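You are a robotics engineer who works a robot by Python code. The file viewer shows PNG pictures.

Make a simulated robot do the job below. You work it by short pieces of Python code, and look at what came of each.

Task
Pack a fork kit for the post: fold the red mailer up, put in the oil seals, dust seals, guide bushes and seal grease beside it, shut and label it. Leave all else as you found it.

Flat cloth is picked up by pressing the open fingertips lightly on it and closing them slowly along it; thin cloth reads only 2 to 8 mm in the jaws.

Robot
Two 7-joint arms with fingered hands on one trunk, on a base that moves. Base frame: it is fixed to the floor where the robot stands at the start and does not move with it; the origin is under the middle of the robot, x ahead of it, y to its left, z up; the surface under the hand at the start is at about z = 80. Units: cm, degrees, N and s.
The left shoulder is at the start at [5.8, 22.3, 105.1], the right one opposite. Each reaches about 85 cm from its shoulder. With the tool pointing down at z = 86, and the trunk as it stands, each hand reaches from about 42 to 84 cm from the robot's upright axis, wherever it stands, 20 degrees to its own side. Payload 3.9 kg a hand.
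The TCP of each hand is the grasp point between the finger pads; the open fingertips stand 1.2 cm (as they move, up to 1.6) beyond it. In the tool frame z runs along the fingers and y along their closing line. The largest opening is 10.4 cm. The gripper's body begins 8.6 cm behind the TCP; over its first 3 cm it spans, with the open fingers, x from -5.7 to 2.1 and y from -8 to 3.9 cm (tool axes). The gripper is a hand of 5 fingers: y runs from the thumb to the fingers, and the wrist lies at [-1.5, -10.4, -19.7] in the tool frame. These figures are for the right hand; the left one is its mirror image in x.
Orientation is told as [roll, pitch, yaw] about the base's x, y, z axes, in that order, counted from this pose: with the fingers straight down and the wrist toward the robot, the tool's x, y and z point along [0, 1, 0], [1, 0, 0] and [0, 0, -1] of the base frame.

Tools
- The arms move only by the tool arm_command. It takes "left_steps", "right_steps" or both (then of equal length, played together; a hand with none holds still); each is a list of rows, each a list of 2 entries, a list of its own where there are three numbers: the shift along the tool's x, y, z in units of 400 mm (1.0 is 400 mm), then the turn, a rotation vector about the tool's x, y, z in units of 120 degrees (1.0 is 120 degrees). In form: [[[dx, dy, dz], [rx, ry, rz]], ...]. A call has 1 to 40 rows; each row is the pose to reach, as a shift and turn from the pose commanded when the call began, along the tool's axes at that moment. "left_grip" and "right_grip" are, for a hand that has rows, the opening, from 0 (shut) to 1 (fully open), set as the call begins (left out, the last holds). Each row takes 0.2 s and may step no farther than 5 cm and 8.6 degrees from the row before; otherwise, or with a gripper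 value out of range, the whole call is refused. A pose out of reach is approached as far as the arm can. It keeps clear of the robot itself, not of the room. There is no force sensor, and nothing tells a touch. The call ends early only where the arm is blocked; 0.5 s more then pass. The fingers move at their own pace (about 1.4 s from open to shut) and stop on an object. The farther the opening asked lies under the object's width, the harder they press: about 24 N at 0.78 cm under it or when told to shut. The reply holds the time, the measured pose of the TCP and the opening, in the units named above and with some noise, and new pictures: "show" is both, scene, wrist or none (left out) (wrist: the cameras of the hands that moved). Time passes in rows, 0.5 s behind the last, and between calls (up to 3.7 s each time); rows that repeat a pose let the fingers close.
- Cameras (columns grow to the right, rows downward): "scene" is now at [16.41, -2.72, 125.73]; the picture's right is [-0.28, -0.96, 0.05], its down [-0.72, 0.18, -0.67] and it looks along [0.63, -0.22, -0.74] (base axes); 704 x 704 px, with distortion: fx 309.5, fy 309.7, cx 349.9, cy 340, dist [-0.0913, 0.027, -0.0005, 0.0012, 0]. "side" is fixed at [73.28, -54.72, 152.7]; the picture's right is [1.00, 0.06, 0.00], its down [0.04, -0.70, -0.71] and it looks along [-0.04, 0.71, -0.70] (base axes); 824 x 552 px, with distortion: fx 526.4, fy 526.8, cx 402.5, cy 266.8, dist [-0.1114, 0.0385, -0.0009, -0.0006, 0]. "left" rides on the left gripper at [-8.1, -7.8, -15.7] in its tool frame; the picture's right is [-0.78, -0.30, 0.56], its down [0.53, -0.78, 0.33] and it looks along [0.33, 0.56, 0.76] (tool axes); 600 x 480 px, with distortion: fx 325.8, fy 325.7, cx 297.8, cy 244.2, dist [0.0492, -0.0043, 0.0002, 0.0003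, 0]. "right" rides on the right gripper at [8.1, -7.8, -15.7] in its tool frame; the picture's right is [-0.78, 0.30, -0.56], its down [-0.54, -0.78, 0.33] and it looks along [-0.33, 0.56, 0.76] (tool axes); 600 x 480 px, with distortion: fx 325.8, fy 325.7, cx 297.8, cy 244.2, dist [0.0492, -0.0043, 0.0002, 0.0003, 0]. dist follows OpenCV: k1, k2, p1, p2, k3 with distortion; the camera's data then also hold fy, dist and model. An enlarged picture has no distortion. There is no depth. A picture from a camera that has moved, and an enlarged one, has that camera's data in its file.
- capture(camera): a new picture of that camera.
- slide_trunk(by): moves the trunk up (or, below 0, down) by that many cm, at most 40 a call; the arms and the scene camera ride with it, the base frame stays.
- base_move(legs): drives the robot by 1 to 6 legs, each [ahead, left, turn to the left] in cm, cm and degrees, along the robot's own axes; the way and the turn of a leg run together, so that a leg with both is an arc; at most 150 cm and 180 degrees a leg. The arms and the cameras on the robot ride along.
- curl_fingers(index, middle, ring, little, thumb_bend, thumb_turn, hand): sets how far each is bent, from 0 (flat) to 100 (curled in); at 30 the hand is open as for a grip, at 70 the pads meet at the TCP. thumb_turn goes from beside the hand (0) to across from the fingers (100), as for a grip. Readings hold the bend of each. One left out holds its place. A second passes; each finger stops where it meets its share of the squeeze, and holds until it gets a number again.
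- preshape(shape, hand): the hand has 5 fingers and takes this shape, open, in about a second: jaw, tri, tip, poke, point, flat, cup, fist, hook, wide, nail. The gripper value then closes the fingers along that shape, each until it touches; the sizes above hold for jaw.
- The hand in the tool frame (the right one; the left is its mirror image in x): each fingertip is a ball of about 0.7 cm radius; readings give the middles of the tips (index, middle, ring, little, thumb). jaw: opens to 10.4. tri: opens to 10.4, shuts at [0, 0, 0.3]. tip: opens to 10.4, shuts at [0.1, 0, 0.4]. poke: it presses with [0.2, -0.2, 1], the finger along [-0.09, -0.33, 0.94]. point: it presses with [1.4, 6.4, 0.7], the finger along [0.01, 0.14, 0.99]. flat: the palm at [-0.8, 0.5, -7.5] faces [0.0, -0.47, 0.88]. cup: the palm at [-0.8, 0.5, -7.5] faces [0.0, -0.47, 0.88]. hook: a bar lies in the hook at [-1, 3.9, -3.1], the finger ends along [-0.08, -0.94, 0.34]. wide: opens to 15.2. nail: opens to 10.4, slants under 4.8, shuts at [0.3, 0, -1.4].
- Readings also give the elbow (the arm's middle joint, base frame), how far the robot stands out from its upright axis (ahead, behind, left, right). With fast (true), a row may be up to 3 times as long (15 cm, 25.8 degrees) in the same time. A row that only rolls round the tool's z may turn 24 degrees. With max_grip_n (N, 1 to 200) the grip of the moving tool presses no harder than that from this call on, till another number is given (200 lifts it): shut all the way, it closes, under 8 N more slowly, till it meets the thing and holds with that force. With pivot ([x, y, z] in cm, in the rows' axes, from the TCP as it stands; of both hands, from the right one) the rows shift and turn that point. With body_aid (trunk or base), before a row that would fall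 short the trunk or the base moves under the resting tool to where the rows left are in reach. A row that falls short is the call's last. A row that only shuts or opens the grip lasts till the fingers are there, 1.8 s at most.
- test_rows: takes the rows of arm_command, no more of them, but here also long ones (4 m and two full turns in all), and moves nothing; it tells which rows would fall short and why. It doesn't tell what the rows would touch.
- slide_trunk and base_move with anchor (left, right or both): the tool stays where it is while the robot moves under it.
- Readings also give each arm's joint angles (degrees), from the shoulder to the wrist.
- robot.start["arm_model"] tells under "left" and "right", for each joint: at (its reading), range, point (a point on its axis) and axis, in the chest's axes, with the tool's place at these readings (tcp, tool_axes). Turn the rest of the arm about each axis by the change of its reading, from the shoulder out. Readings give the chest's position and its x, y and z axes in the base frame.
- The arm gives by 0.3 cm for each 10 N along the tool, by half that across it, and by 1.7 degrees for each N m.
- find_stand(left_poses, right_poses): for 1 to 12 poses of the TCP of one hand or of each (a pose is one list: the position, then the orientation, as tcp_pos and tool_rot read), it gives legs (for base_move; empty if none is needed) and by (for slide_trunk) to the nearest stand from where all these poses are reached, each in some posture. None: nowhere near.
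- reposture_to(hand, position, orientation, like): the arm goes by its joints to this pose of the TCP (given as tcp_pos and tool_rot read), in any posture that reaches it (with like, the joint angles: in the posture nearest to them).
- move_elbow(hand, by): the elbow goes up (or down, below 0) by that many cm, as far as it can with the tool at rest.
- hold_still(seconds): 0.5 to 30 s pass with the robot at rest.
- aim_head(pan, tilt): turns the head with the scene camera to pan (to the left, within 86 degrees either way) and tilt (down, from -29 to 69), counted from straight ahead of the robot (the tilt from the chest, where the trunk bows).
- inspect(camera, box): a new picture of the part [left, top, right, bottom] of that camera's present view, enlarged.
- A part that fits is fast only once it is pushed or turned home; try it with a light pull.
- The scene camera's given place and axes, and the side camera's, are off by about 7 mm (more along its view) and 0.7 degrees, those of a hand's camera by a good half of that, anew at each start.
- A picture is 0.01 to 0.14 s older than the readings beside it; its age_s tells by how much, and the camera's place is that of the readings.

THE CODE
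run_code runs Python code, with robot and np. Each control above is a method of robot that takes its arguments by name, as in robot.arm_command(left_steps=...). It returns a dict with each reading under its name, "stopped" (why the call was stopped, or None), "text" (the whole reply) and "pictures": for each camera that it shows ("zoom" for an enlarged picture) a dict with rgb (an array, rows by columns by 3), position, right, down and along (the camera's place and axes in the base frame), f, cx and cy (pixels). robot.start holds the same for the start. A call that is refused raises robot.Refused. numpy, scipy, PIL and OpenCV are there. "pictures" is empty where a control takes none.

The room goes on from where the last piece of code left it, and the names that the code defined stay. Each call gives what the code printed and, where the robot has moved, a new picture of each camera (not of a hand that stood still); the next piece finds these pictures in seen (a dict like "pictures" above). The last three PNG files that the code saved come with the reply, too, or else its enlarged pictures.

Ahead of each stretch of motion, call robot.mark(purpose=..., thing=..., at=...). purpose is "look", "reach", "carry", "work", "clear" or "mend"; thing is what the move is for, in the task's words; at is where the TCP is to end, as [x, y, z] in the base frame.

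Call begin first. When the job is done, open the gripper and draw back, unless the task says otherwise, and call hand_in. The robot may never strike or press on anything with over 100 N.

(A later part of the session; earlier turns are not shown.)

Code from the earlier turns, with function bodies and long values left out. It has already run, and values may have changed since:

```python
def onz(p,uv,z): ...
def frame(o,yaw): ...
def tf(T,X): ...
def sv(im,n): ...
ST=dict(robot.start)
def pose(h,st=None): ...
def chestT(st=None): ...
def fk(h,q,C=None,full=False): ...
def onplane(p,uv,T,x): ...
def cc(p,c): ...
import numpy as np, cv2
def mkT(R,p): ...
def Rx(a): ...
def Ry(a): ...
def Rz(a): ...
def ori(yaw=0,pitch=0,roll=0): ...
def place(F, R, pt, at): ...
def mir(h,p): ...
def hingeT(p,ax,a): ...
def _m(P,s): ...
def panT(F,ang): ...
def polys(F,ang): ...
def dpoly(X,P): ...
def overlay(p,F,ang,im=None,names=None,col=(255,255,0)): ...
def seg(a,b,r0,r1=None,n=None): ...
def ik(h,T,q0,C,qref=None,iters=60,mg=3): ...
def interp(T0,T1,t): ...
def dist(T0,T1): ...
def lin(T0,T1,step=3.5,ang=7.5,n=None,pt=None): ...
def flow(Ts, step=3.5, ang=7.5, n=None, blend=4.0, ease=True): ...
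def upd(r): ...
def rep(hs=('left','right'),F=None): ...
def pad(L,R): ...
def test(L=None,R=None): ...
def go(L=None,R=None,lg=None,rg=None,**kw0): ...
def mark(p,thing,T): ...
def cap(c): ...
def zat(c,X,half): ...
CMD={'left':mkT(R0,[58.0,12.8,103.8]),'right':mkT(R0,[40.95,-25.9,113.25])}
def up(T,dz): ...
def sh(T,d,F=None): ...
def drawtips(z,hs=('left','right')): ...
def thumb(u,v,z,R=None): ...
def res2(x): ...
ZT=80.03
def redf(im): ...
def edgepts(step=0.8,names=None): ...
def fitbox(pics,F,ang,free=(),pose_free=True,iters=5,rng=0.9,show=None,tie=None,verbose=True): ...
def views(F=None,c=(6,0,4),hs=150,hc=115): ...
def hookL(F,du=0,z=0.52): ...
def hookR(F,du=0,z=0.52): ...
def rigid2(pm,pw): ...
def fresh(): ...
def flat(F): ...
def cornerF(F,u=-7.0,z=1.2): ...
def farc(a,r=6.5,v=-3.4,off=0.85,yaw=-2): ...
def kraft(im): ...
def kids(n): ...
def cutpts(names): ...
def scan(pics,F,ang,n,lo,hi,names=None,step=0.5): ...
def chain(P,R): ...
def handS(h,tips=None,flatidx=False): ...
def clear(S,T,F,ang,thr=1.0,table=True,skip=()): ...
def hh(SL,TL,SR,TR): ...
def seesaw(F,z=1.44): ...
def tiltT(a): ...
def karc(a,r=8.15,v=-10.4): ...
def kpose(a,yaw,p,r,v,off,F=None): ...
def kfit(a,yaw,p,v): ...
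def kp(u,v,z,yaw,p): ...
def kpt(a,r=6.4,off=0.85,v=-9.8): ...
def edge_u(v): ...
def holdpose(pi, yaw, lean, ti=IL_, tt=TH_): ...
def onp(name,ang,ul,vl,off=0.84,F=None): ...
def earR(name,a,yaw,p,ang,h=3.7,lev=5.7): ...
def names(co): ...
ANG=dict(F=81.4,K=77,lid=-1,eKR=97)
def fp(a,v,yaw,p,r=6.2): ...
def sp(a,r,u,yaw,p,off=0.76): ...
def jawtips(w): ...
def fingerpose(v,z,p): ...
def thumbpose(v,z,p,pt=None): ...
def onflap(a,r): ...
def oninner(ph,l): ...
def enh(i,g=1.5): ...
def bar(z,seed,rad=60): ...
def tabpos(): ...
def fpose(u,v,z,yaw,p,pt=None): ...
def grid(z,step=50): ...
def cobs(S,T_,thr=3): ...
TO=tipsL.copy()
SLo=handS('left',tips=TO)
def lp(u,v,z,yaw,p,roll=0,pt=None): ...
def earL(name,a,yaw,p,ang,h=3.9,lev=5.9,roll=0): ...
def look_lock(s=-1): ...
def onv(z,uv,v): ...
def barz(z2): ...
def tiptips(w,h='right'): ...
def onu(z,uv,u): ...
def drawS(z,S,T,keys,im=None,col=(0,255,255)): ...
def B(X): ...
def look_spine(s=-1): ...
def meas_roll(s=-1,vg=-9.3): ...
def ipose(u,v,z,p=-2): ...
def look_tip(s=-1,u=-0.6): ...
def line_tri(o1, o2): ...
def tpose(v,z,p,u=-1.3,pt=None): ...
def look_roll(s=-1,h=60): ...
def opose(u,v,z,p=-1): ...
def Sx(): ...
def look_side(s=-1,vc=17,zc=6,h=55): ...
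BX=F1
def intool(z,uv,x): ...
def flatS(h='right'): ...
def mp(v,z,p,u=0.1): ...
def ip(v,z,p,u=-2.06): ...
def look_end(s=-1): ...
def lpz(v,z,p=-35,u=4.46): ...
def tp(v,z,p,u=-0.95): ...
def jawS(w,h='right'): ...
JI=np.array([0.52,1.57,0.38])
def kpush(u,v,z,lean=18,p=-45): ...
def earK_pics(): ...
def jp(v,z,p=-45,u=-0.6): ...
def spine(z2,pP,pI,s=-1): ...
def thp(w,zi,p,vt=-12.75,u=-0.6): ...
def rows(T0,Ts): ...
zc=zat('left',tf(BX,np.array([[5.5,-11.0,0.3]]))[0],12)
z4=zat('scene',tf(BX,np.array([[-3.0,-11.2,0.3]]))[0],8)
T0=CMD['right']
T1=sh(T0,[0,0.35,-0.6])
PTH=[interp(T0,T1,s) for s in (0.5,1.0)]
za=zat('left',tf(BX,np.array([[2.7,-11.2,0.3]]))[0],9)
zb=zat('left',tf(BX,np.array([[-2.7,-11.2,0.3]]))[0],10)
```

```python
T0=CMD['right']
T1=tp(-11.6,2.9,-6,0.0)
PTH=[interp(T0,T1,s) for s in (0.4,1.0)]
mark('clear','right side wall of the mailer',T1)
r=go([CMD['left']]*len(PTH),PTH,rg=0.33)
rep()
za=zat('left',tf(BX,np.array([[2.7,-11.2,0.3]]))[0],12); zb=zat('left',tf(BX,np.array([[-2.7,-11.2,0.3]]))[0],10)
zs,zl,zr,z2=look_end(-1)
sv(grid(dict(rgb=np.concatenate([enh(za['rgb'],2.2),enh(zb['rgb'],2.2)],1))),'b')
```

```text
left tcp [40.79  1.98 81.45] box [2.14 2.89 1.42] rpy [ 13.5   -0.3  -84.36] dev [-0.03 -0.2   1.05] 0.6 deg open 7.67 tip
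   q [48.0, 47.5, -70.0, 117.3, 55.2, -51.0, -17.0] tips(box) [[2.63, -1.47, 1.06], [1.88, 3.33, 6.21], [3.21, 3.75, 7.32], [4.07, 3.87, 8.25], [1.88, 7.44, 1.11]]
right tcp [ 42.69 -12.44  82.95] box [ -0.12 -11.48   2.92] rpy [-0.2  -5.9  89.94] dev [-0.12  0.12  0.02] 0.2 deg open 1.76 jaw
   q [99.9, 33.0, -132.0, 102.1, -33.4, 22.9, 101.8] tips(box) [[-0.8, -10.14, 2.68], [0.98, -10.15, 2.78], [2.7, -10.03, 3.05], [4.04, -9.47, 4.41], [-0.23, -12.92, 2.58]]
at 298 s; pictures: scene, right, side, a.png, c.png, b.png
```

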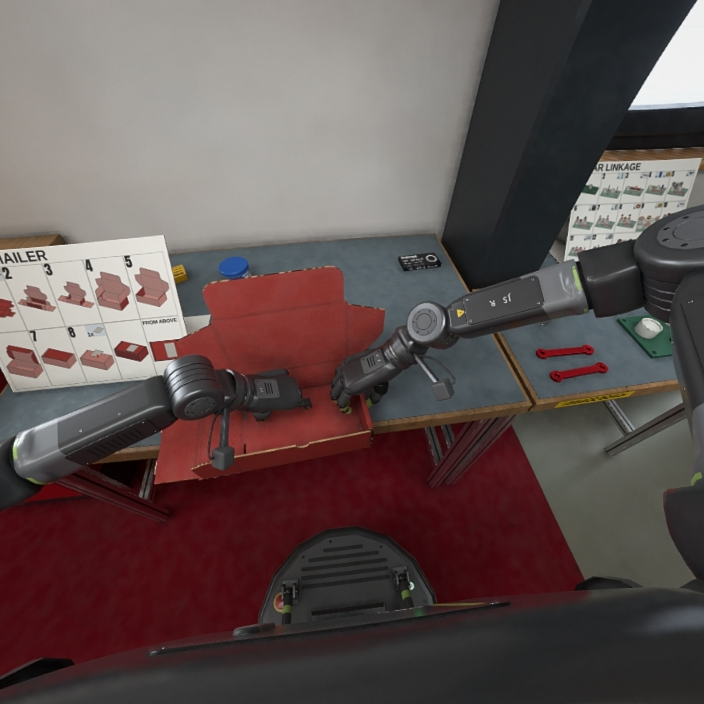

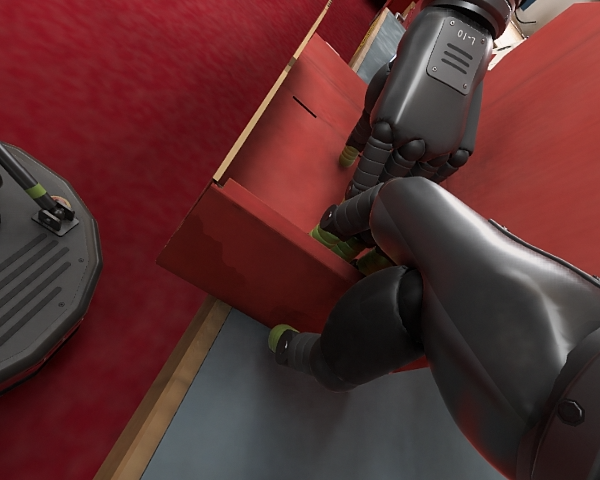

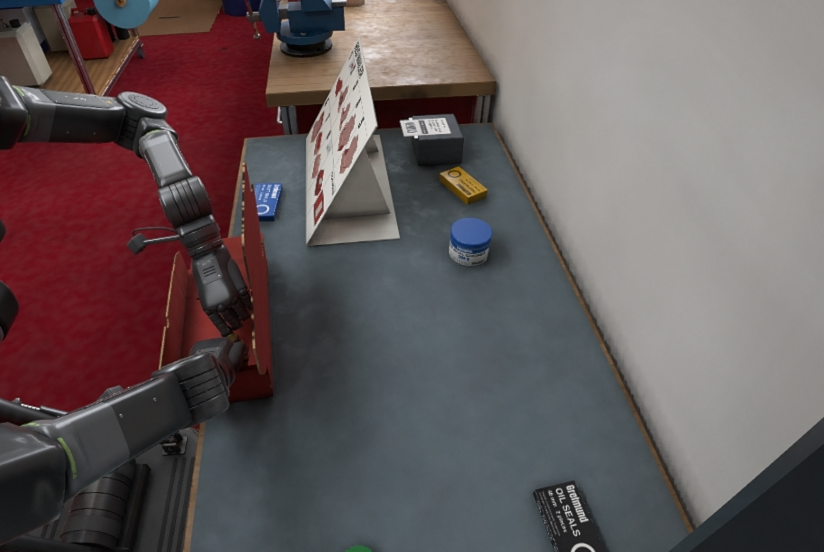

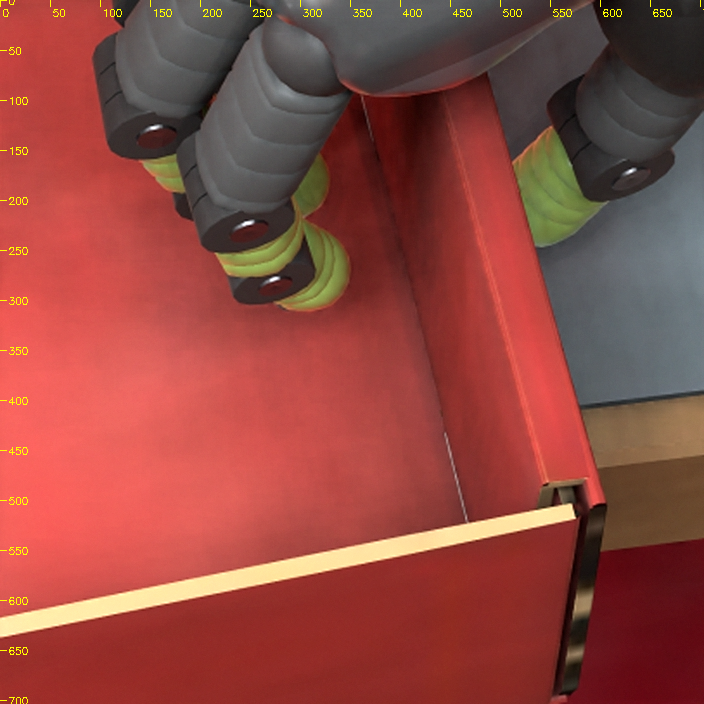

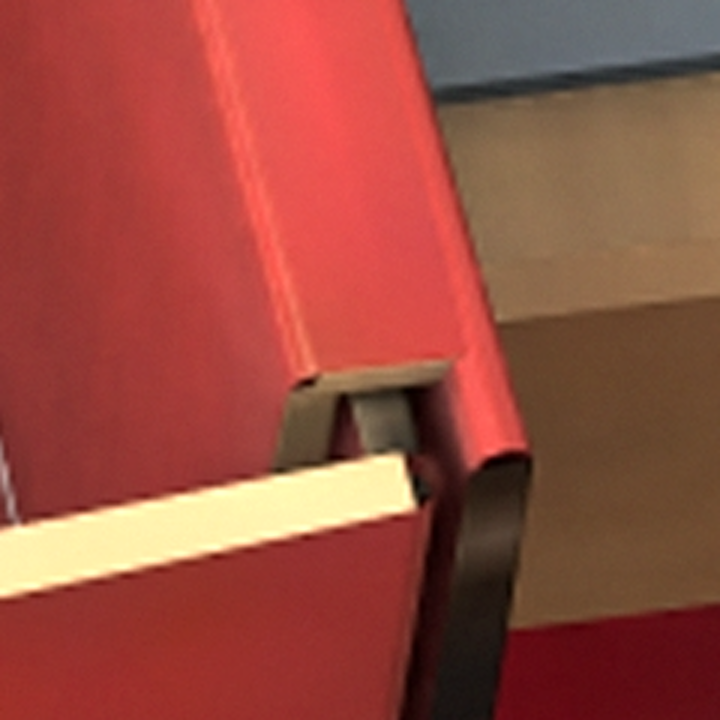

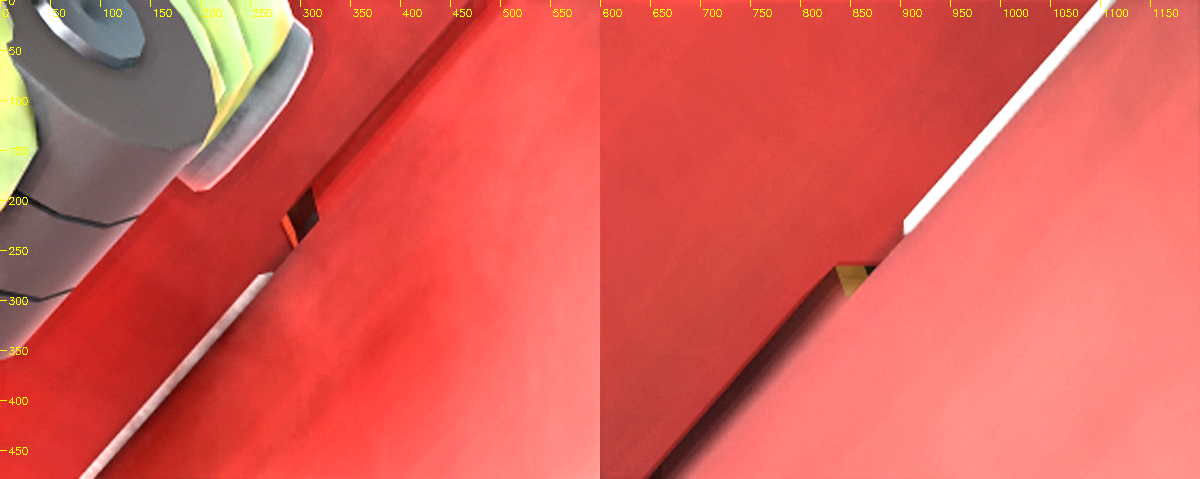

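```python
ANG.update(SR=90,PR=88,IR=90,eKR=90,eFR=90)
V=views(BX)
print(type(V), len(V))
res=fitbox(V,BX,ANG,free=('eKL','eFL','SL','wL','wR','lid'))
print(res)
```

```text
<class 'list'> 2
fit o [39.58 -1.35 80.03] rpy [-0.   -0.   16.13] {'eKL': (0.9, 17), 'eFL': (-0.4, 10), 'SL': (-0.3, 18), 'wL': (1.5, 16), 'wR': (0.2, 20), 'lid': (-0.1, 2)} med res 0.051 n 231
(array([[ 0.96, -0.28, -0.  , 39.58],
       [ 0.28,  0.96,  0.  , -1.35],
       [ 0.  , -0.  ,  1.  , 80.03],
       [ 0.  ,  0.  ,  0.  ,  1.  ]]), {'F': 90.5, 'K': 87.3, 'lid': -0.08334239204334251, 'eKR': 90.0, 'eFR': 90.0, 'SR': 90.0, 'PR': 88.0, 'IR': 90.0, 'eKL': 0.8831330341655179, 'eFL': -0.39926229621272663, 'SL': -0.28171863641330946, 'wL': 1.4679015086328628, 'wR': 0.1998735668887469})
at 298 s; pictures: 1433_zoom.png, 1435_zoom.png
```

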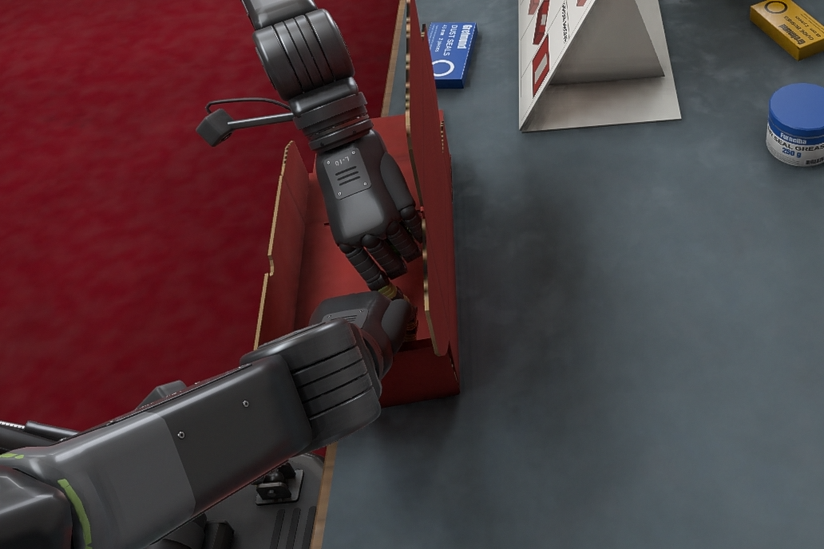

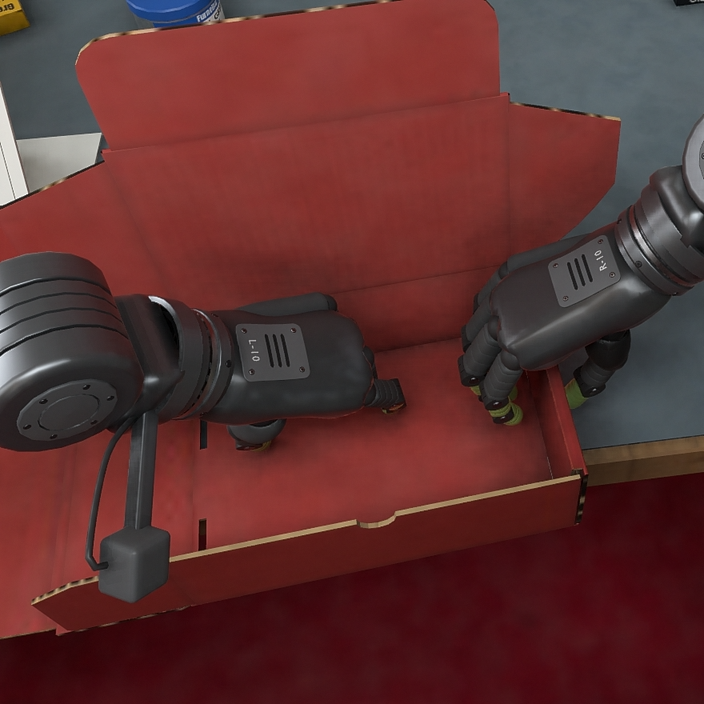

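```python
BX=frame([39.58,-1.36,ZT],16.22)
ANG.update(lid=1,eKL=0.5,eFL=0,SL=0,wL=1)
for w_,vi,u_,yaw_ in [(8,1.5,0.3,90),(7.5,1.5,0.3,90),(7,1.5,0.3,90),(8,2.0,0.5,85),(7.5,2,0.7,80)]:
    t=jawtips(w_); S=jawS(w_)
    T=place(BX,ori(yaw_,-1.0),t[0],[u_,vi,0.97])
    print(w_,yaw_,B(tf(T,t)).round(1).tolist(),clear(S,T,BX,ANG,1.5,table=False,skip=('base','B')))
    print('   ik',ik('right',T,ST['right_joints'] if 'right_joints' in ST else None,chestT()) if 'right_joints' in ST else [k for k in ST if 'right' in k])
```

```text
8 90 [[0.3, 1.5, 1.0], [2.0, 1.5, 0.9], [3.7, 1.6, 1.3], [5.2, 1.5, 2.8], [0.9, -8.0, 0.9]] {'f3:K': 1.3, 'f3:lid': 1.2, 'palm:lid': 1.3, 'wrist:wR': 0.9}
   ik ['right_tcp_pos', 'right_tool_rot', 'right_opening', 'right_shape', 'right_bend', 'right_fingertips', 'right_joint angles', 'right_elbow', "right joints allow a turn about the tool's z of"]
7.5 90 [[0.3, 1.5, 1.0], [2.0, 1.5, 0.9], [3.7, 1.6, 1.3], [5.2, 1.5, 2.8], [0.9, -7.5, 0.9]] {'f3:K': 1.3, 'f3:lid': 1.2, 'palm:lid': 1.3, 'wrist:wR': 0.9}
   ik ['right_tcp_pos', 'right_tool_rot', 'right_opening', 'right_shape', 'right_bend', 'right_fingertips', 'right_joint angles', 'right_elbow', "right joints allow a turn about the tool's z of"]
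7 90 [[0.3, 1.5, 1.0], [2.0, 1.5, 0.9], [3.7, 1.6, 1.3], [5.2, 1.5, 2.8], [0.9, -7.0, 0.9]] {'f3:K': 1.3, 'f3:lid': 1.2, 'palm:lid': 1.3, 'wrist:lid': 1.5, 'wrist:wR': 0.9}
   ik ['right_tcp_pos', 'right_tool_rot', 'right_opening', 'right_shape', 'right_bend', 'right_fingertips', 'right_joint angles', 'right_elbow', "right joints allow a turn about the tool's z of"]
8 85 [[0.5, 2.0, 1.0], [2.2, 1.8, 0.9], [3.9, 1.8, 1.3], [5.4, 1.6, 2.8], [0.3, -7.5, 0.9]] {'f3:K': 1.3, 'f3:lid': 1.3, 'palm:lid': 1.4}
   ik ['right_tcp_pos', 'right_tool_rot', 'right_opening', 'right_shape', 'right_bend', 'right_fingertips', 'right_joint angles', 'right_elbow', "right joints allow a turn about the tool's z of"]
7.5 80 [[0.7, 2.0, 1.0], [2.4, 1.7, 0.9], [4.1, 1.5, 1.3], [5.5, 1.2, 2.8], [-0.3, -7.0, 0.9]] {'f3:K': 1.2, 'f3:lid': 1.3, 'palm:lid': 1.4}
   ik ['right_tcp_pos', 'right_tool_rot', 'right_opening', 'right_shape', 'right_bend', 'right_fingertips', 'right_joint angles', 'right_elbow', "right joints allow a turn about the tool's z of"]
at 298 s; pictures: none, as the robot has not moved
```

```python
def qnow(h): return np.array(ST[h+'_joint angles'],float)
print(ik('right',CMD['right'],qnow('right'),chestT()))
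wh=7.5; th_=jawtips(wh); SRh=jawS(wh)
HOLD=place(BX,ori(84,-1.0),th_[0],[0.6,1.6,0.97])
print(B(tf(HOLD,th_)).round(1).tolist())
kR=[CMD['right'],tp(-11.4,7.5,-6,0.1),tp(-10.3,10.6,-5,0.2),up(sh(HOLD,[0,-3.0,0]),9.3),up(sh(HOLD,[0,-0.2,0]),5),HOLD]
kL=[CMD['left'],up(CMD['left'],2.5),lp(1.6,11,4.8,-87,-4,10),lp(2.2,20.2,7.6,-90,-8,3),lp(11.0,20.6,7.2,-94,-10),earL('eKL',-20,-94,-10,ANG)[0]]
PR_=flow(kR,step=2.5,blend=2.5); PL_=flow(kL,step=3.0,blend=2.5)
n_=max(len(PR_),len(PL_)); PR_=flow(kR,n=n_,blend=2.5); PL_=flow(kL,n=n_,blend=2.5)
print(n_)
for a,b in zip(PL_,PR_):
    print(B(tf(a,TO[:1])).round(1)[0],clear(SLo,a,BX,ANG,0.8,table=False),cobs(SLo,a,2),'|',B(b[:3,3][None]).round(1)[0],clear(SRh,b,BX,ANG,0.8,table=False),hh(SLo,a,SRh,b))
_=test(PL_,PR_)
```

```text
(array([  94.69,   36.6 , -123.72,  101.64,  -46.6 ,   27.74,  111.88]), np.float64(0.0009207688717647279))
[[0.6, 1.6, 1.0], [2.3, 1.4, 0.9], [4.0, 1.3, 1.3], [5.5, 1.1, 2.8], [0.3, -7.4, 0.9]]
14
[ 2.7 -2.7  1.8] {'thumb:base': 0.8} {} | [  0.  -11.6   3.9] {} 2.5
[ 2.5 -0.1  3. ] {} {} | [  0.1 -11.5   5.5] {} 5.1
[2.3 2.7 3.4] {} {} | [  0.1 -11.3   7.2] {} 8.0
[2.  5.6 3.9] {} {} | [  0.1 -10.9   8.8] {} 10.7
[1.8 8.4 4.4] {} {} | [  0.2 -10.1  10.2] {} 12.9
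[ 1.7 11.3  5. ] {} {} | [ 0.4 -8.5 10.6] {} 14.2
[ 1.8 14.1  5.8] {} {} | [ 0.6 -6.9 10.6] {} 15.1
[ 2.  16.9  6.6] {} {} | [ 0.7 -5.5  9.8] {} 15.9
[ 2.7 19.6  7.4] {} {} | [ 0.7 -4.4  8.5] {} 17.1
[ 5.3 20.3  7.5] {} {} | [ 0.7 -3.6  7. ] {} 17.0
[ 8.  20.5  7.3] {} {} | [ 0.7 -3.2  5.5] {} 17.1
[10.6 20.   6.7] {} {} | [ 0.7 -3.   3.8] {} 17.4
[10.8 18.   4.8] {} {} | [ 0.7 -2.9  2.2] {'f0:base': 0.8, 'f1:base': 0.7, 'thumb:base': 0.5} 15.5
[10.7 17.   3.9] {} {} | [ 0.7 -2.9  1.4] {'f0:base': 0.0, 'f1:base': -0.0, 'f2:base': 0.4, 'thumb:base': -0.2} 14.6
every row is in reach
left fingertips at the last pose, as now bent (base frame): [[44.9, 19.4, 83.6], [44.6, 25.1, 87.8], [46.0, 25.9, 88.5], [47.0, 26.3, 89.2], [43.1, 28.0, 82.2]]
right fingertips at the last pose, as now bent (base frame): [[40.0, -1.8, 81.2], [41.8, -1.5, 81.2], [43.4, -1.1, 81.5], [44.7, -0.3, 82.8], [41.5, -6.2, 81.1]]
at 298 s; pictures: scene, side
```

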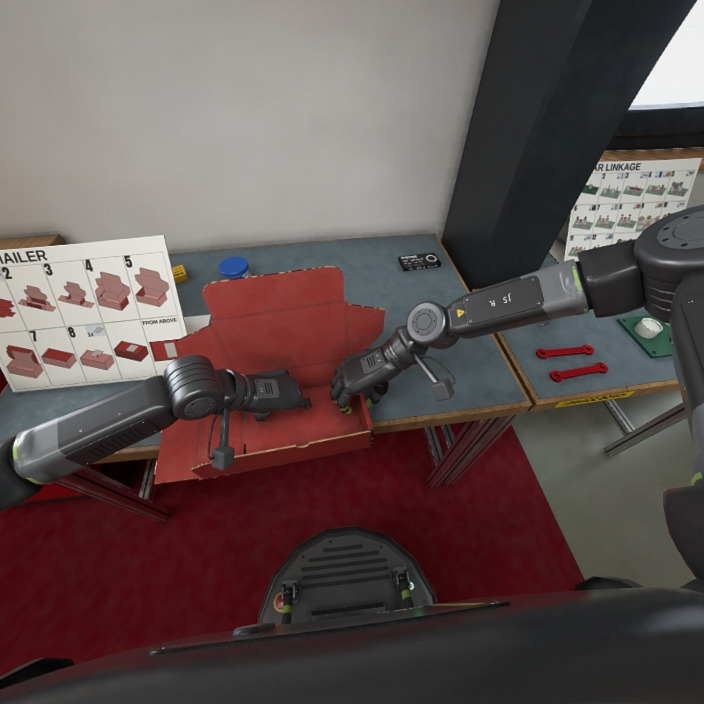

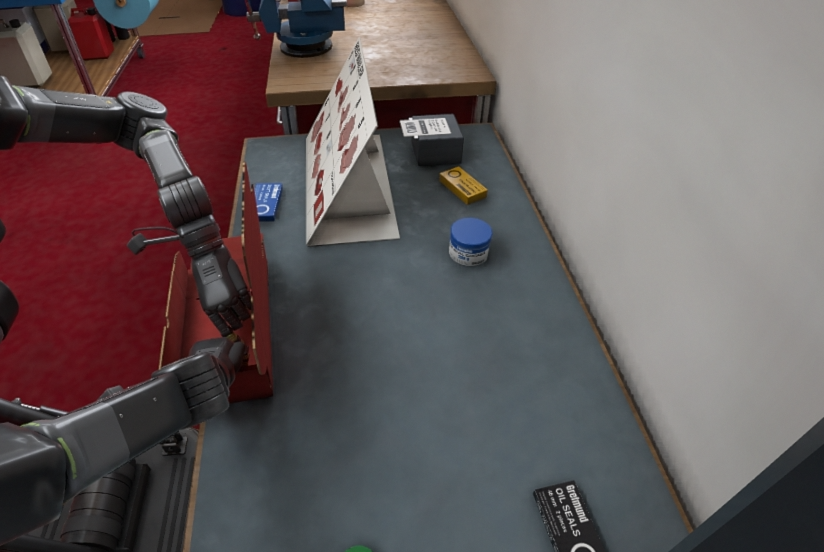

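```python
JIl=JI*np.array([-1,1,1])
def jl(v,z,p=-45,u=-0.6,yaw=-90): return place(BX,ori(yaw,p),JIl,[u,v,z])
def jtl(w):
    t=jawtips(w).copy(); t[:,0]*=-1; return t
def ol(u,v,z,p=-45,w=10.4,yaw=-90): return place(BX,ori(yaw,p),jtl(w)[0],[u,v,z])
def thl(w,zi,p,vt=12.95,u=-0.6):
    t=jtl(w); R=ori(-90,p); d=R@(t[0]-t[4])
    return place(BX,R,t[0],[u,vt+d[1],zi])
seq=[('K%d'%a,earL('eKL',a,np.interp(a,[-20,125],[-94,-66]),-10,ANG)[0]) for a in (-20,0,30,60,90,125)]
seq+=[('mid',lp(-3,20.5,4.5,-75,-10))]+[('F%d'%a,earL('eFL',a,np.interp(a,[-20,125],[-70,-88]),-10,ANG)[0]) for a in (-20,0,45,90,125)]
seq+=[('out',lp(-3,22,6,-88,-20)),('pre',ol(-6.5,31,2,-38)),('under',ol(-6.5,26.8,-1.3)),('lift',ol(-5,24.5,4))]
seq+=[('n%d'%i,jl(*p)) for i,p in enumerate([(21.9,3.6),(17.8,7.9),(12.85,9.55),(10.5,7.1)])]+[('low',thl(2.4,2.1,-6))]
q=np.array([47.9,47.5,-70,117.3,55.2,-51,-17]); C=chestT()
for nm,T in seq:
    q,e=ik('left',T,q,C); E,P,A=fk('left',q,C,True)
    print(nm,q.round(0),round(float(e),2),'elbow',P[3].round(0),'wrist',P[5].round(0))
```

```text
K-20 [ 44.  52. -42.  75. 109. -79. -82.] 0.0 elbow [ 12.  36. 103.] wrist [ 43.  37. 101.]
K0 [ 38.  58. -40.  83. 110. -74. -78.] 0.0 elbow [  9.  37. 103.] wrist [ 39.  37. 101.]
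K30 [ 29.  65. -37.  96. 111. -63. -71.] 0.0 elbow [  5.  39. 105.] wrist [ 34.  36. 101.]
K60 [ 22.  71. -36. 107. 109. -52. -62.] 0.0 elbow [  2.  40. 107.] wrist [ 31.  32. 101.]
K90 [ 19.  72. -38. 116.  99. -43. -48.] 0.0 elbow [  1.  40. 107.] wrist [ 29.  28. 101.]
K125 [ 19.  67. -38. 121.  80. -41. -26.] 0.0 elbow [  2.  39. 105.] wrist [ 28.  24. 101.]
mid [ 19.  92. -51. 116. 134. -34. -83.] 0.01 elbow [ -3.  41. 117.] wrist [ 22.  35. 101.]
F-20 [ 23. 100. -69. 133. 132. -13. -83.] 0.0 elbow [ -5.  41. 121.] wrist [ 15.  29. 101.]
F0 [ 28.  97. -69. 128. 130. -20. -81.] 0.0 elbow [ -4.  41. 120.] wrist [ 17.  30. 101.]
F45 [ 34.  88. -64. 119. 122. -33. -73.] 0.0 elbow [ -2.  41. 115.] wrist [ 23.  31. 101.]
F90 [ 40.  77. -63. 115. 113. -41. -65.] 0.0 elbow [  2.  41. 111.] wrist [ 28.  29. 101.]
F125 [ 42.  71. -64. 115. 108. -44. -60.] 0.0 elbow [  5.  40. 109.] wrist [ 30.  26. 101.]
out [  29.   86.  -58.  100.  148.  -56. -105.] 0.0 elbow [ -1.  41. 114.] wrist [25. 40. 99.]
pre [  -0.   68.  -24.   66.  150.  -90. -123.] 0.0 elbow [ -2.  38. 104.] wrist [20. 51. 88.]
under [   1.   54.  -16.   60.  140.  -95. -122.] 0.0 elbow [-1. 35. 97.] wrist [21. 48. 81.]
lift [  -4.   54.   -5.   74.  137.  -92. -110.] 0.0 elbow [-3. 35. 98.] wrist [23. 46. 87.]
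n0 [  4.  48.  -5.  79. 131. -87. -99.] 0.0 elbow [ 0. 33. 95.] wrist [28. 42. 89.]
n1 [  3.  46.  -2.  91. 128. -82. -88.] 0.0 elbow [-0. 32. 95.] wrist [30. 38. 94.]
n2 [  5.  42.  -3.  99. 123. -77. -81.] 0.0 elbow [ 1. 31. 93.] wrist [31. 33. 95.]
n3 [  5.  38.  -5.  97. 119. -76. -83.] 0.0 elbow [ 1. 29. 92.] wrist [32. 31. 93.]
low [ 18.  42. -23. 111.  80. -78. -51.] 0.0 elbow [ 7. 31. 94.] wrist [ 34.  22. 101.]
at 298 s; pictures: none, as the robot has not moved
```

```python
PR2=PR_+[up(HOLD,-0.6),up(HOLD,-1.0)]
PL2=flow(kL,n=len(PR2),blend=2.5)
mark('reach','back left ear of the mailer',PL2[-1])
r=go(PL2,PR2,lg=1.0,rg=0.72)
rep()
zc=zat('scene',tf(BX,np.array([[2,11,4]]))[0],70); sv(enh(zc['rgb'],1.4),'a')
zr=zat('right',tf(BX,np.array([[3,13,4]]))[0],130); sv(enh(zr['rgb'],1.4),'b')
```

```text
left tcp [43.7  23.64 83.34] box [10.94 22.85  3.31] rpy [  0.2  -10.2  -94.02] dev [-0.27  0.08  0.14] 0.3 deg open 9.41 tip
   q [52.8, 57.0, -59.7, 75.2, 119.0, -71.9, -85.7] tips(box) [[10.48, 17.55, 3.91], [11.92, 24.06, 7.87], [13.53, 24.35, 8.57], [14.6, 24.43, 9.26], [11.37, 28.66, 2.12]]
right tcp [41.36 -3.56 81.47] box [ 1.09 -2.61  1.44] rpy [-0.5  -0.6  83.78] dev [0.36 0.29 1.01] 0.7 deg open 7.51 jaw
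   q [104.7, 10.9, -139.5, 98.9, -28.8, 8.3, 118.3] tips(box) [[0.87, 1.94, 1.01], [2.67, 1.68, 1.15], [4.33, 1.5, 1.48], [5.9, 1.46, 2.93], [0.6, -7.47, 1.1]]
at 303 s; pictures: scene, right, left, side, a.png, b.png
```

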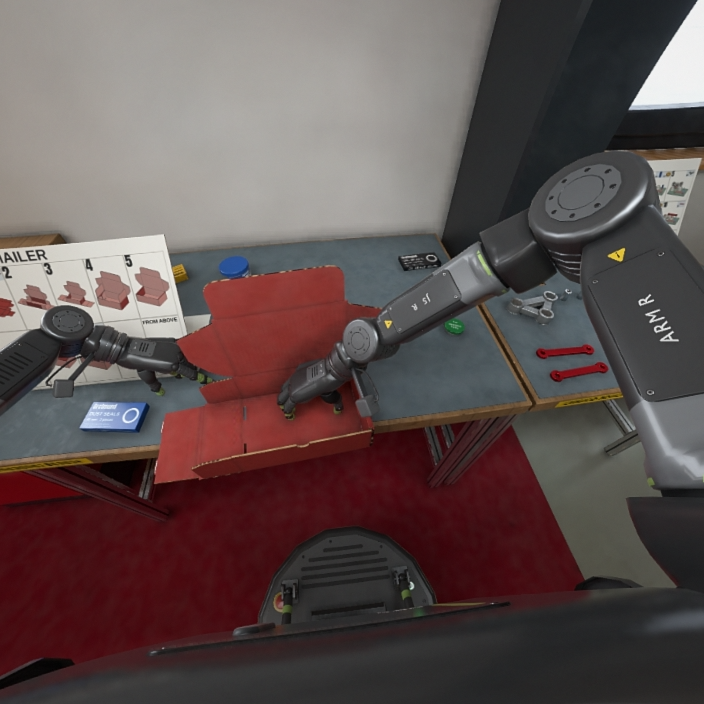

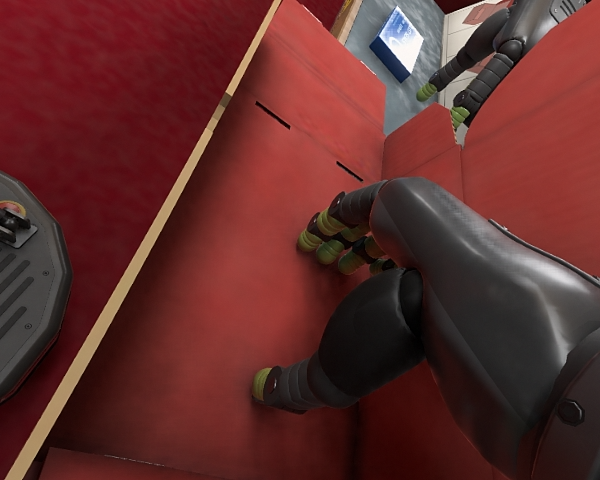

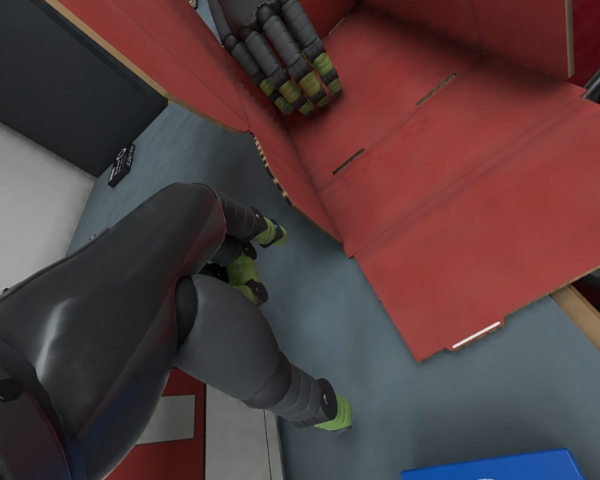

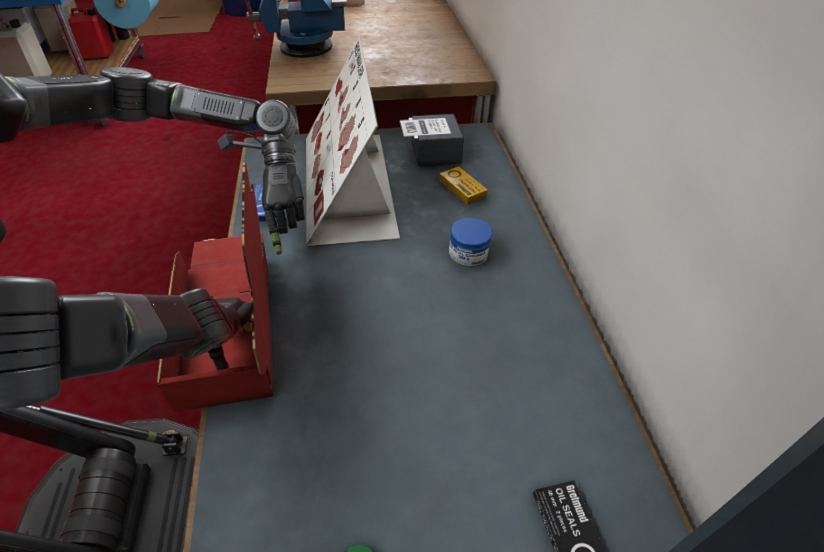

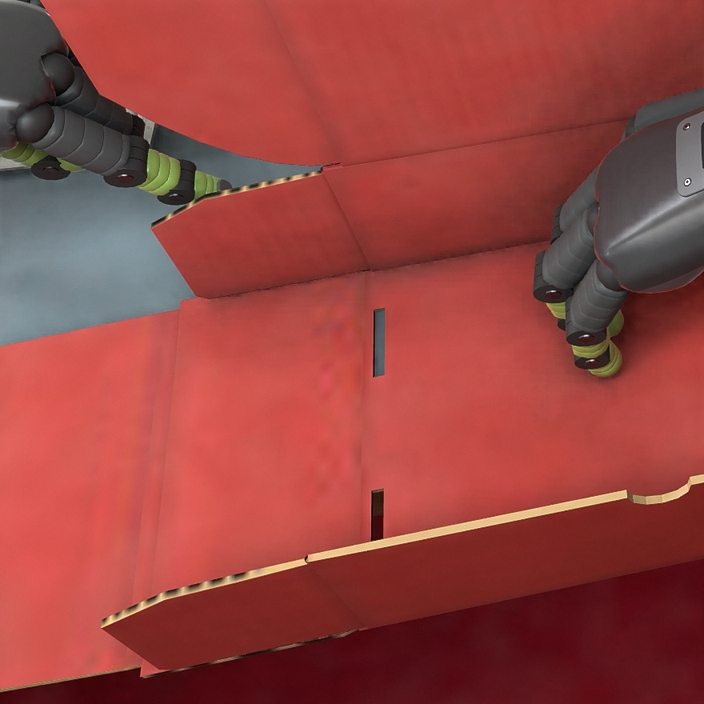

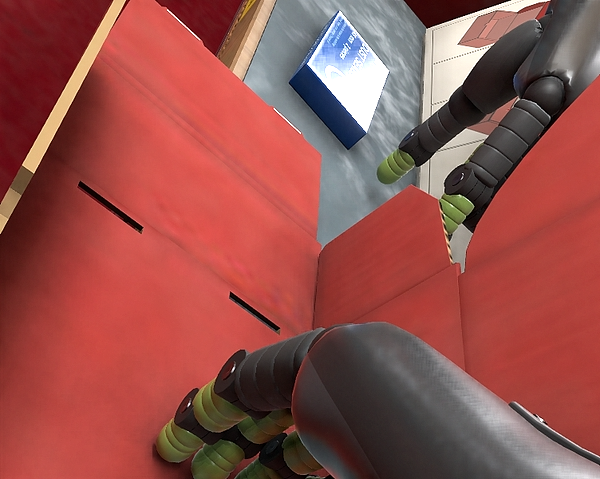

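```python
V=views(BX,c=(3,5,4))
F_,A_=fitbox(V,BX,ANG,free=('eKL','eFL','SL','wL','wR'))
print(np.round(ST['left_fingertips'],2), ST['left_bend'])
SLn=handS('left')
As=np.arange(-12,126.1,11.5)
for a in As:
    T,A=earL('eKL',a,np.interp(a,[-20,125],[-94,-66]),np.interp(a,[60,125],[-10,-5]),ANG,h=np.interp(a,[60,110],[3.9,3.0]))
    print(a,B(tf(T,TO[:1])).round(1)[0],clear(SLn,T,BX,A,0.8),cobs(SLn,T,2),hh(SLn,T,SRh,pose('right')))
```

```text
fit o [39.56 -1.33 80.03] rpy [-0.    0.   16.16] {'eKL': (0.7, 18), 'eFL': (-0.1, 12), 'SL': (1.3, 12), 'wL': (0.2, 18), 'wR': (-2.8, 8)} med res 0.041 n 223
[[-0.09  5.35  0.35]
 [ 0.91 -0.44 -4.71]
 [ 2.5  -0.72 -5.47]
 [ 3.56 -0.75 -6.17]
 [ 0.02 -5.94  0.14]] [33.0, 93.0, 95.0, 96.0, 35.0, 97.0]
-12.0 [10.  17.3  3.9] {'f0:eKL': -0.8} {} 14.7
-0.5 [ 8.8 17.6  4. ] {'f0:eKL': -0.6} {} 14.5
11.0 [ 7.6 17.7  4. ] {'f0:eKL': -0.3} {} 14.1
22.5 [ 6.4 17.5  4.1] {'f0:eKL': -0.1} {} 13.6
34.0 [ 5.3 17.1  4.2] {'f0:eKL': 0.2} {} 13.0
45.5 [ 4.3 16.5  4.2] {'f0:eKL': 0.3} {} 12.2
57.0 [ 3.4 15.7  4.2] {'f0:eKL': 0.4} {} 11.3
68.5 [ 2.7 14.7  4.1] {'f0:eKL': 0.4} {} 10.4
80.0 [ 2.2 13.6  3.9] {'f0:eKL': 0.5} {} 9.3
91.5 [ 1.9 12.5  3.7] {'f0:eKL': 0.5} {} 8.2
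103.0 [ 1.9 11.3  3.5] {'f0:eKL': 0.5} {} 7.1
114.5 [ 2.1 10.1  3.4] {'f0:eKL': 0.5} {} 5.9
126.0 [2.6 9.  3.4] {'f0:eKL': 0.5} {} 4.8
at 305 s; pictures: 1445_zoom.png, 1447_zoom.png
```

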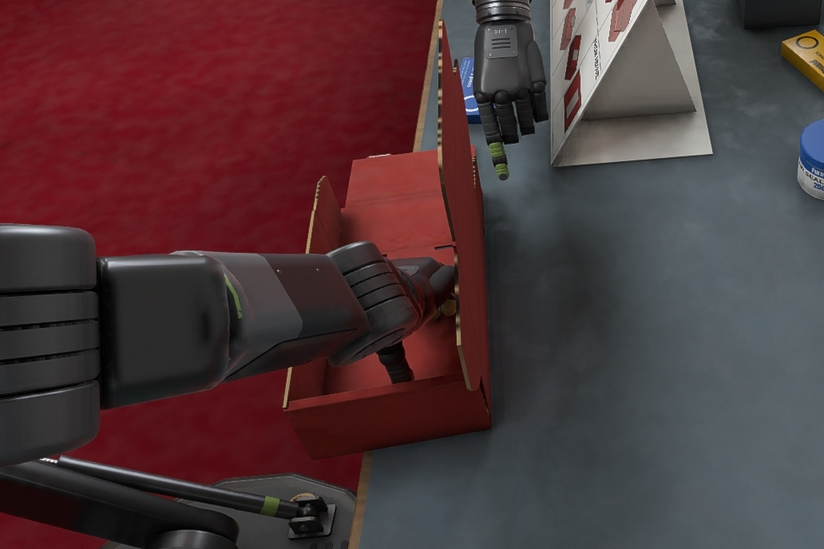

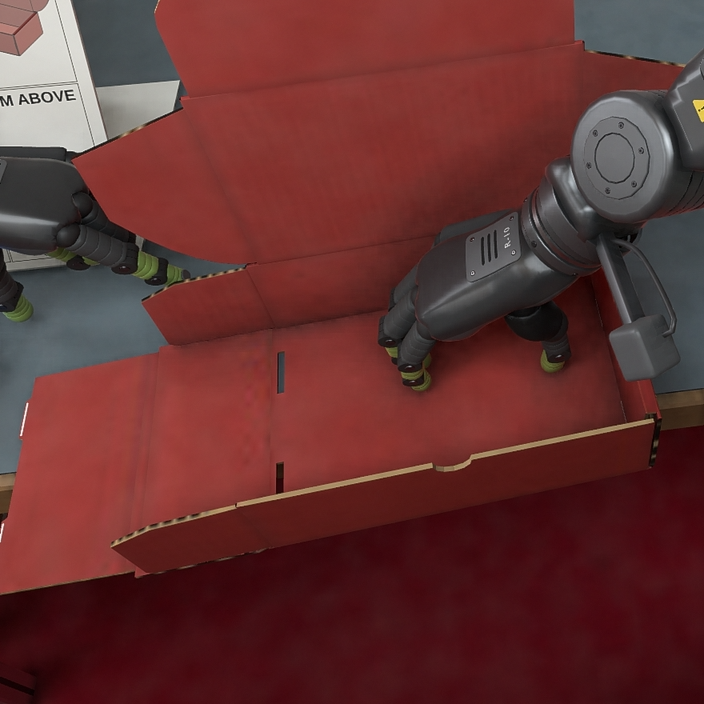

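```python
BX=frame([39.57,-1.34,ZT],16.18)
TO=np.array(ST['left_fingertips'],float); SLo=handS('left')
ks=[earL('eKL',a,np.interp(a,[-20,125],[-94,-66]),np.interp(a,[60,125],[-10,-5]),ANG,h=np.interp(a,[60,110],[3.9,2.9]),lev=np.interp(a,[0,60],[5.7,5.9]))[0] for a in (-8,4,17,30,43,56,69,82,95,107,118,126)]
mark('work','back left ear of the mailer',ks[-1])
r=go(ks,[CMD['right']]*len(ks))
rep()
V=views(BX,c=(3,8,4),hs=110,hc=85)
A=dict(ANG); A['eKL']=120
F_,A_=fitbox(V+[zat('right',tf(BX,np.array([[4,10,4]]))[0],110)],BX,A,free=('eKL','eFL'))
zc=V[1]; sv(overlay(zc,F_,A_,im=enh(zc['rgb'],1.4)),'a')
zr=zat('right',tf(BX,np.array([[3,11,4]]))[0],130); sv(overlay(zr,F_,A_,im=enh(zr['rgb'],1.4)),'b')
```

```text
left tcp [36.05 12.27 83.2 ] box [ 0.41 14.05  3.17] rpy [  0.2   -5.1  -65.98] dev [-0.04  0.14  0.01] 0.2 deg open 8.94 tip
   q [44.3, 70.2, -66.9, 121.0, 76.0, -37.5, -16.2] tips(box) [[2.4, 9.75, 3.01], [0.88, 15.2, 7.83], [2.19, 16.16, 8.56], [3.12, 16.68, 9.26], [-1.97, 19.45, 2.5]]
right tcp [41.32 -3.54 81.43] box [ 1.07 -2.6   1.4 ] rpy [-0.6  -0.6  83.82] dev [0.33 0.32 0.97] 0.8 deg open 7.32 jaw
   q [104.7, 11.0, -139.5, 98.9, -28.9, 8.2, 118.2] tips(box) [[0.93, 1.94, 1.05], [2.62, 1.79, 1.06], [4.3, 1.52, 1.45], [5.87, 1.47, 2.89], [0.58, -7.09, 1.06]]
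fit o [39.52 -1.25 80.03] rpy [ 0.    0.   16.03] {'eKL': (116.0, 21), 'eFL': (-0.4, 13)} med res 0.057 n 189
at 312 s; pictures: scene, left, side, a.png, b.png
```

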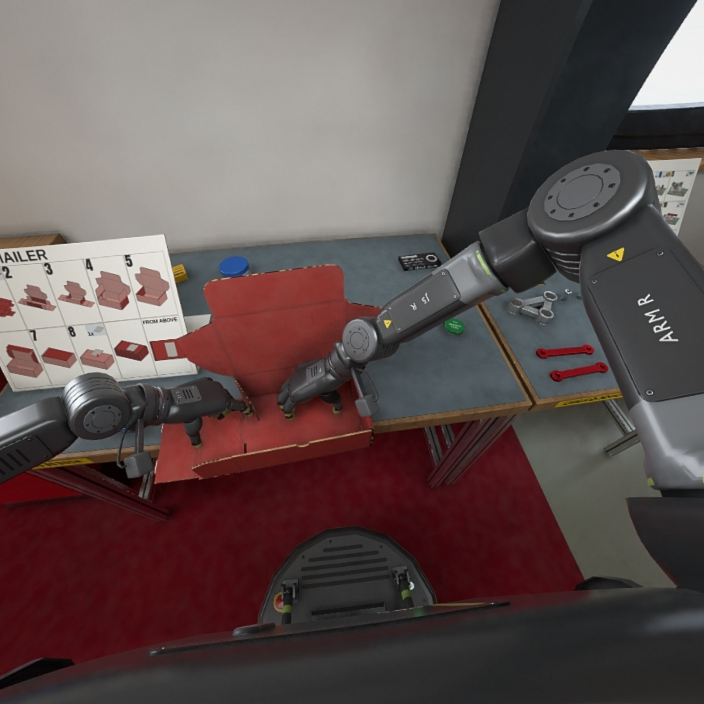

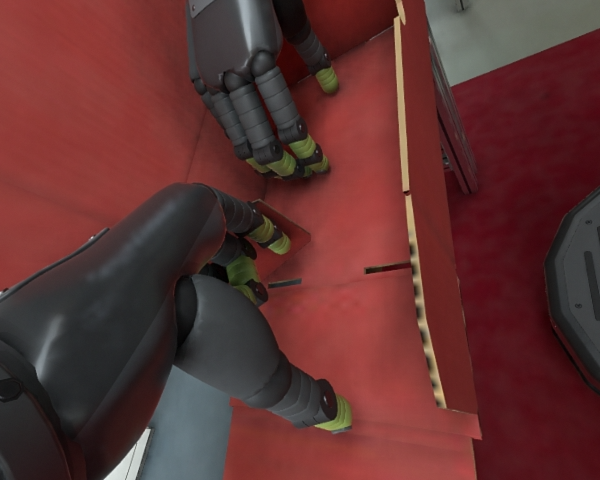

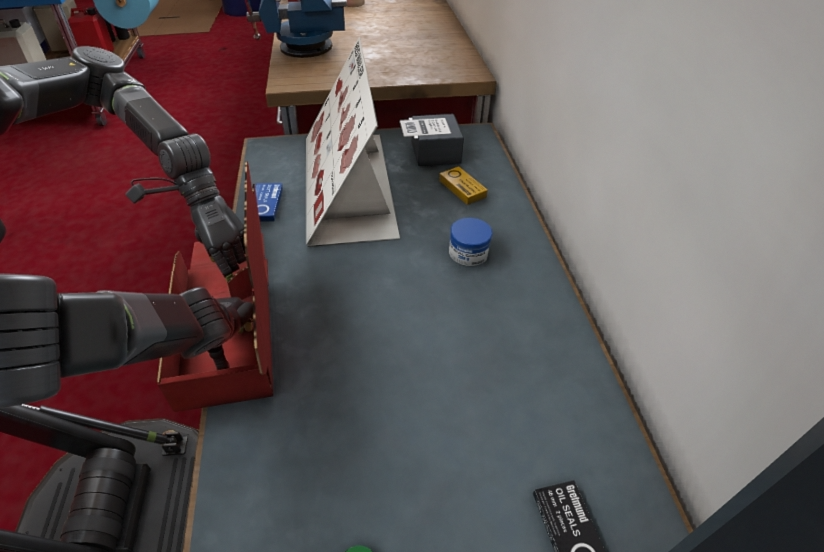

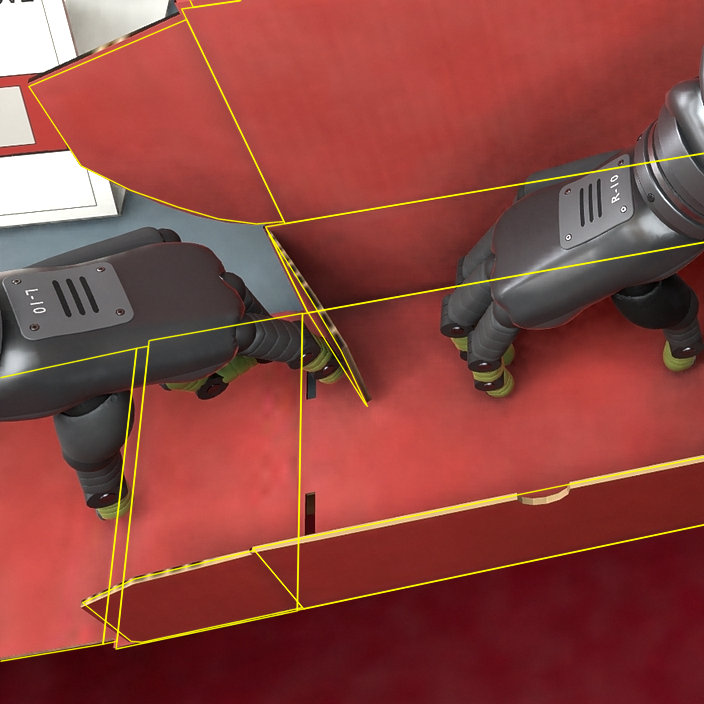

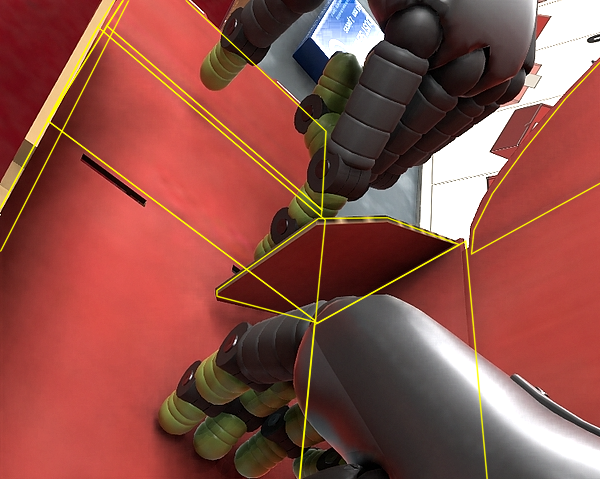

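```python
k1=[earL('eKL',a,-65,-5,ANG,h=2.9)[0] for a in (131,135)]
kk=[k1[-1],lp(1.8,12.8,3.5,-66,-6),lp(0.3,16.5,4.0,-68,-8),lp(-3.5,20.6,4.6,-70,-10),lp(-10.0,20.6,4.4,-70,-10),earL('eFL',-20,-70,-10,ANG)[0]]
P2=flow(kk,step=3.0,blend=2.5)
A=dict(ANG); A['eKL']=92
for T in P2: print(B(tf(T,TO[:1])).round(1)[0],clear(SLo,T,BX,A,0.8),cobs(SLo,T,2))
mark('work','back left ear of the mailer',k1[-1])
r=go(k1,[CMD['right']]*2); rep(('left',))
V=views(BX,c=(3,8,4),hs=110,hc=85); A=dict(ANG); A['eKL']=124
F_,A_=fitbox(V+[zat('right',tf(BX,np.array([[4,10,4]]))[0],110)],BX,A,free=('eKL','eFL'))
```

```text
[2.6 9.9 3.3] {'f0:eKL': -0.3, 'f1:eKL': 0.1} {}
[ 1.8 12.7  3.5] {'f0:eKL': 0.3} {}
[ 0.7 15.4  3.8] {} {}
[-0.9 17.8  4.2] {} {}
[-3.1 19.8  4.5] {} {}
[-5.9 20.6  4.5] {} {}
[-8.8 20.4  4.4] {} {}
[-10.3  18.3   4.2] {} {}
[-10.5  17.    4.1] {} {}
left tcp [36.66 11.59 83.17] box [ 0.81 13.23  3.14] rpy [  0.1   -5.2  -65.28] dev [-0.05  0.14  0.  ] 0.4 deg open 8.79 tip
   q [44.4, 68.6, -66.7, 120.9, 73.0, -38.1, -12.7] tips(box) [[2.78, 8.61, 3.19], [1.27, 14.39, 7.79], [2.56, 15.37, 8.53], [3.49, 15.9, 9.22], [-1.64, 18.6, 2.46]]
fit o [39.55 -1.33 80.03] rpy [ 0.    0.   16.08] {'eKL': (127.0, 20), 'eFL': (-0.1, 14)} med res 0.054 n 161
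at 313 s; pictures: scene, left, side, 1460_zoom.png, 1462_zoom.png, 1464_zoom.png
```

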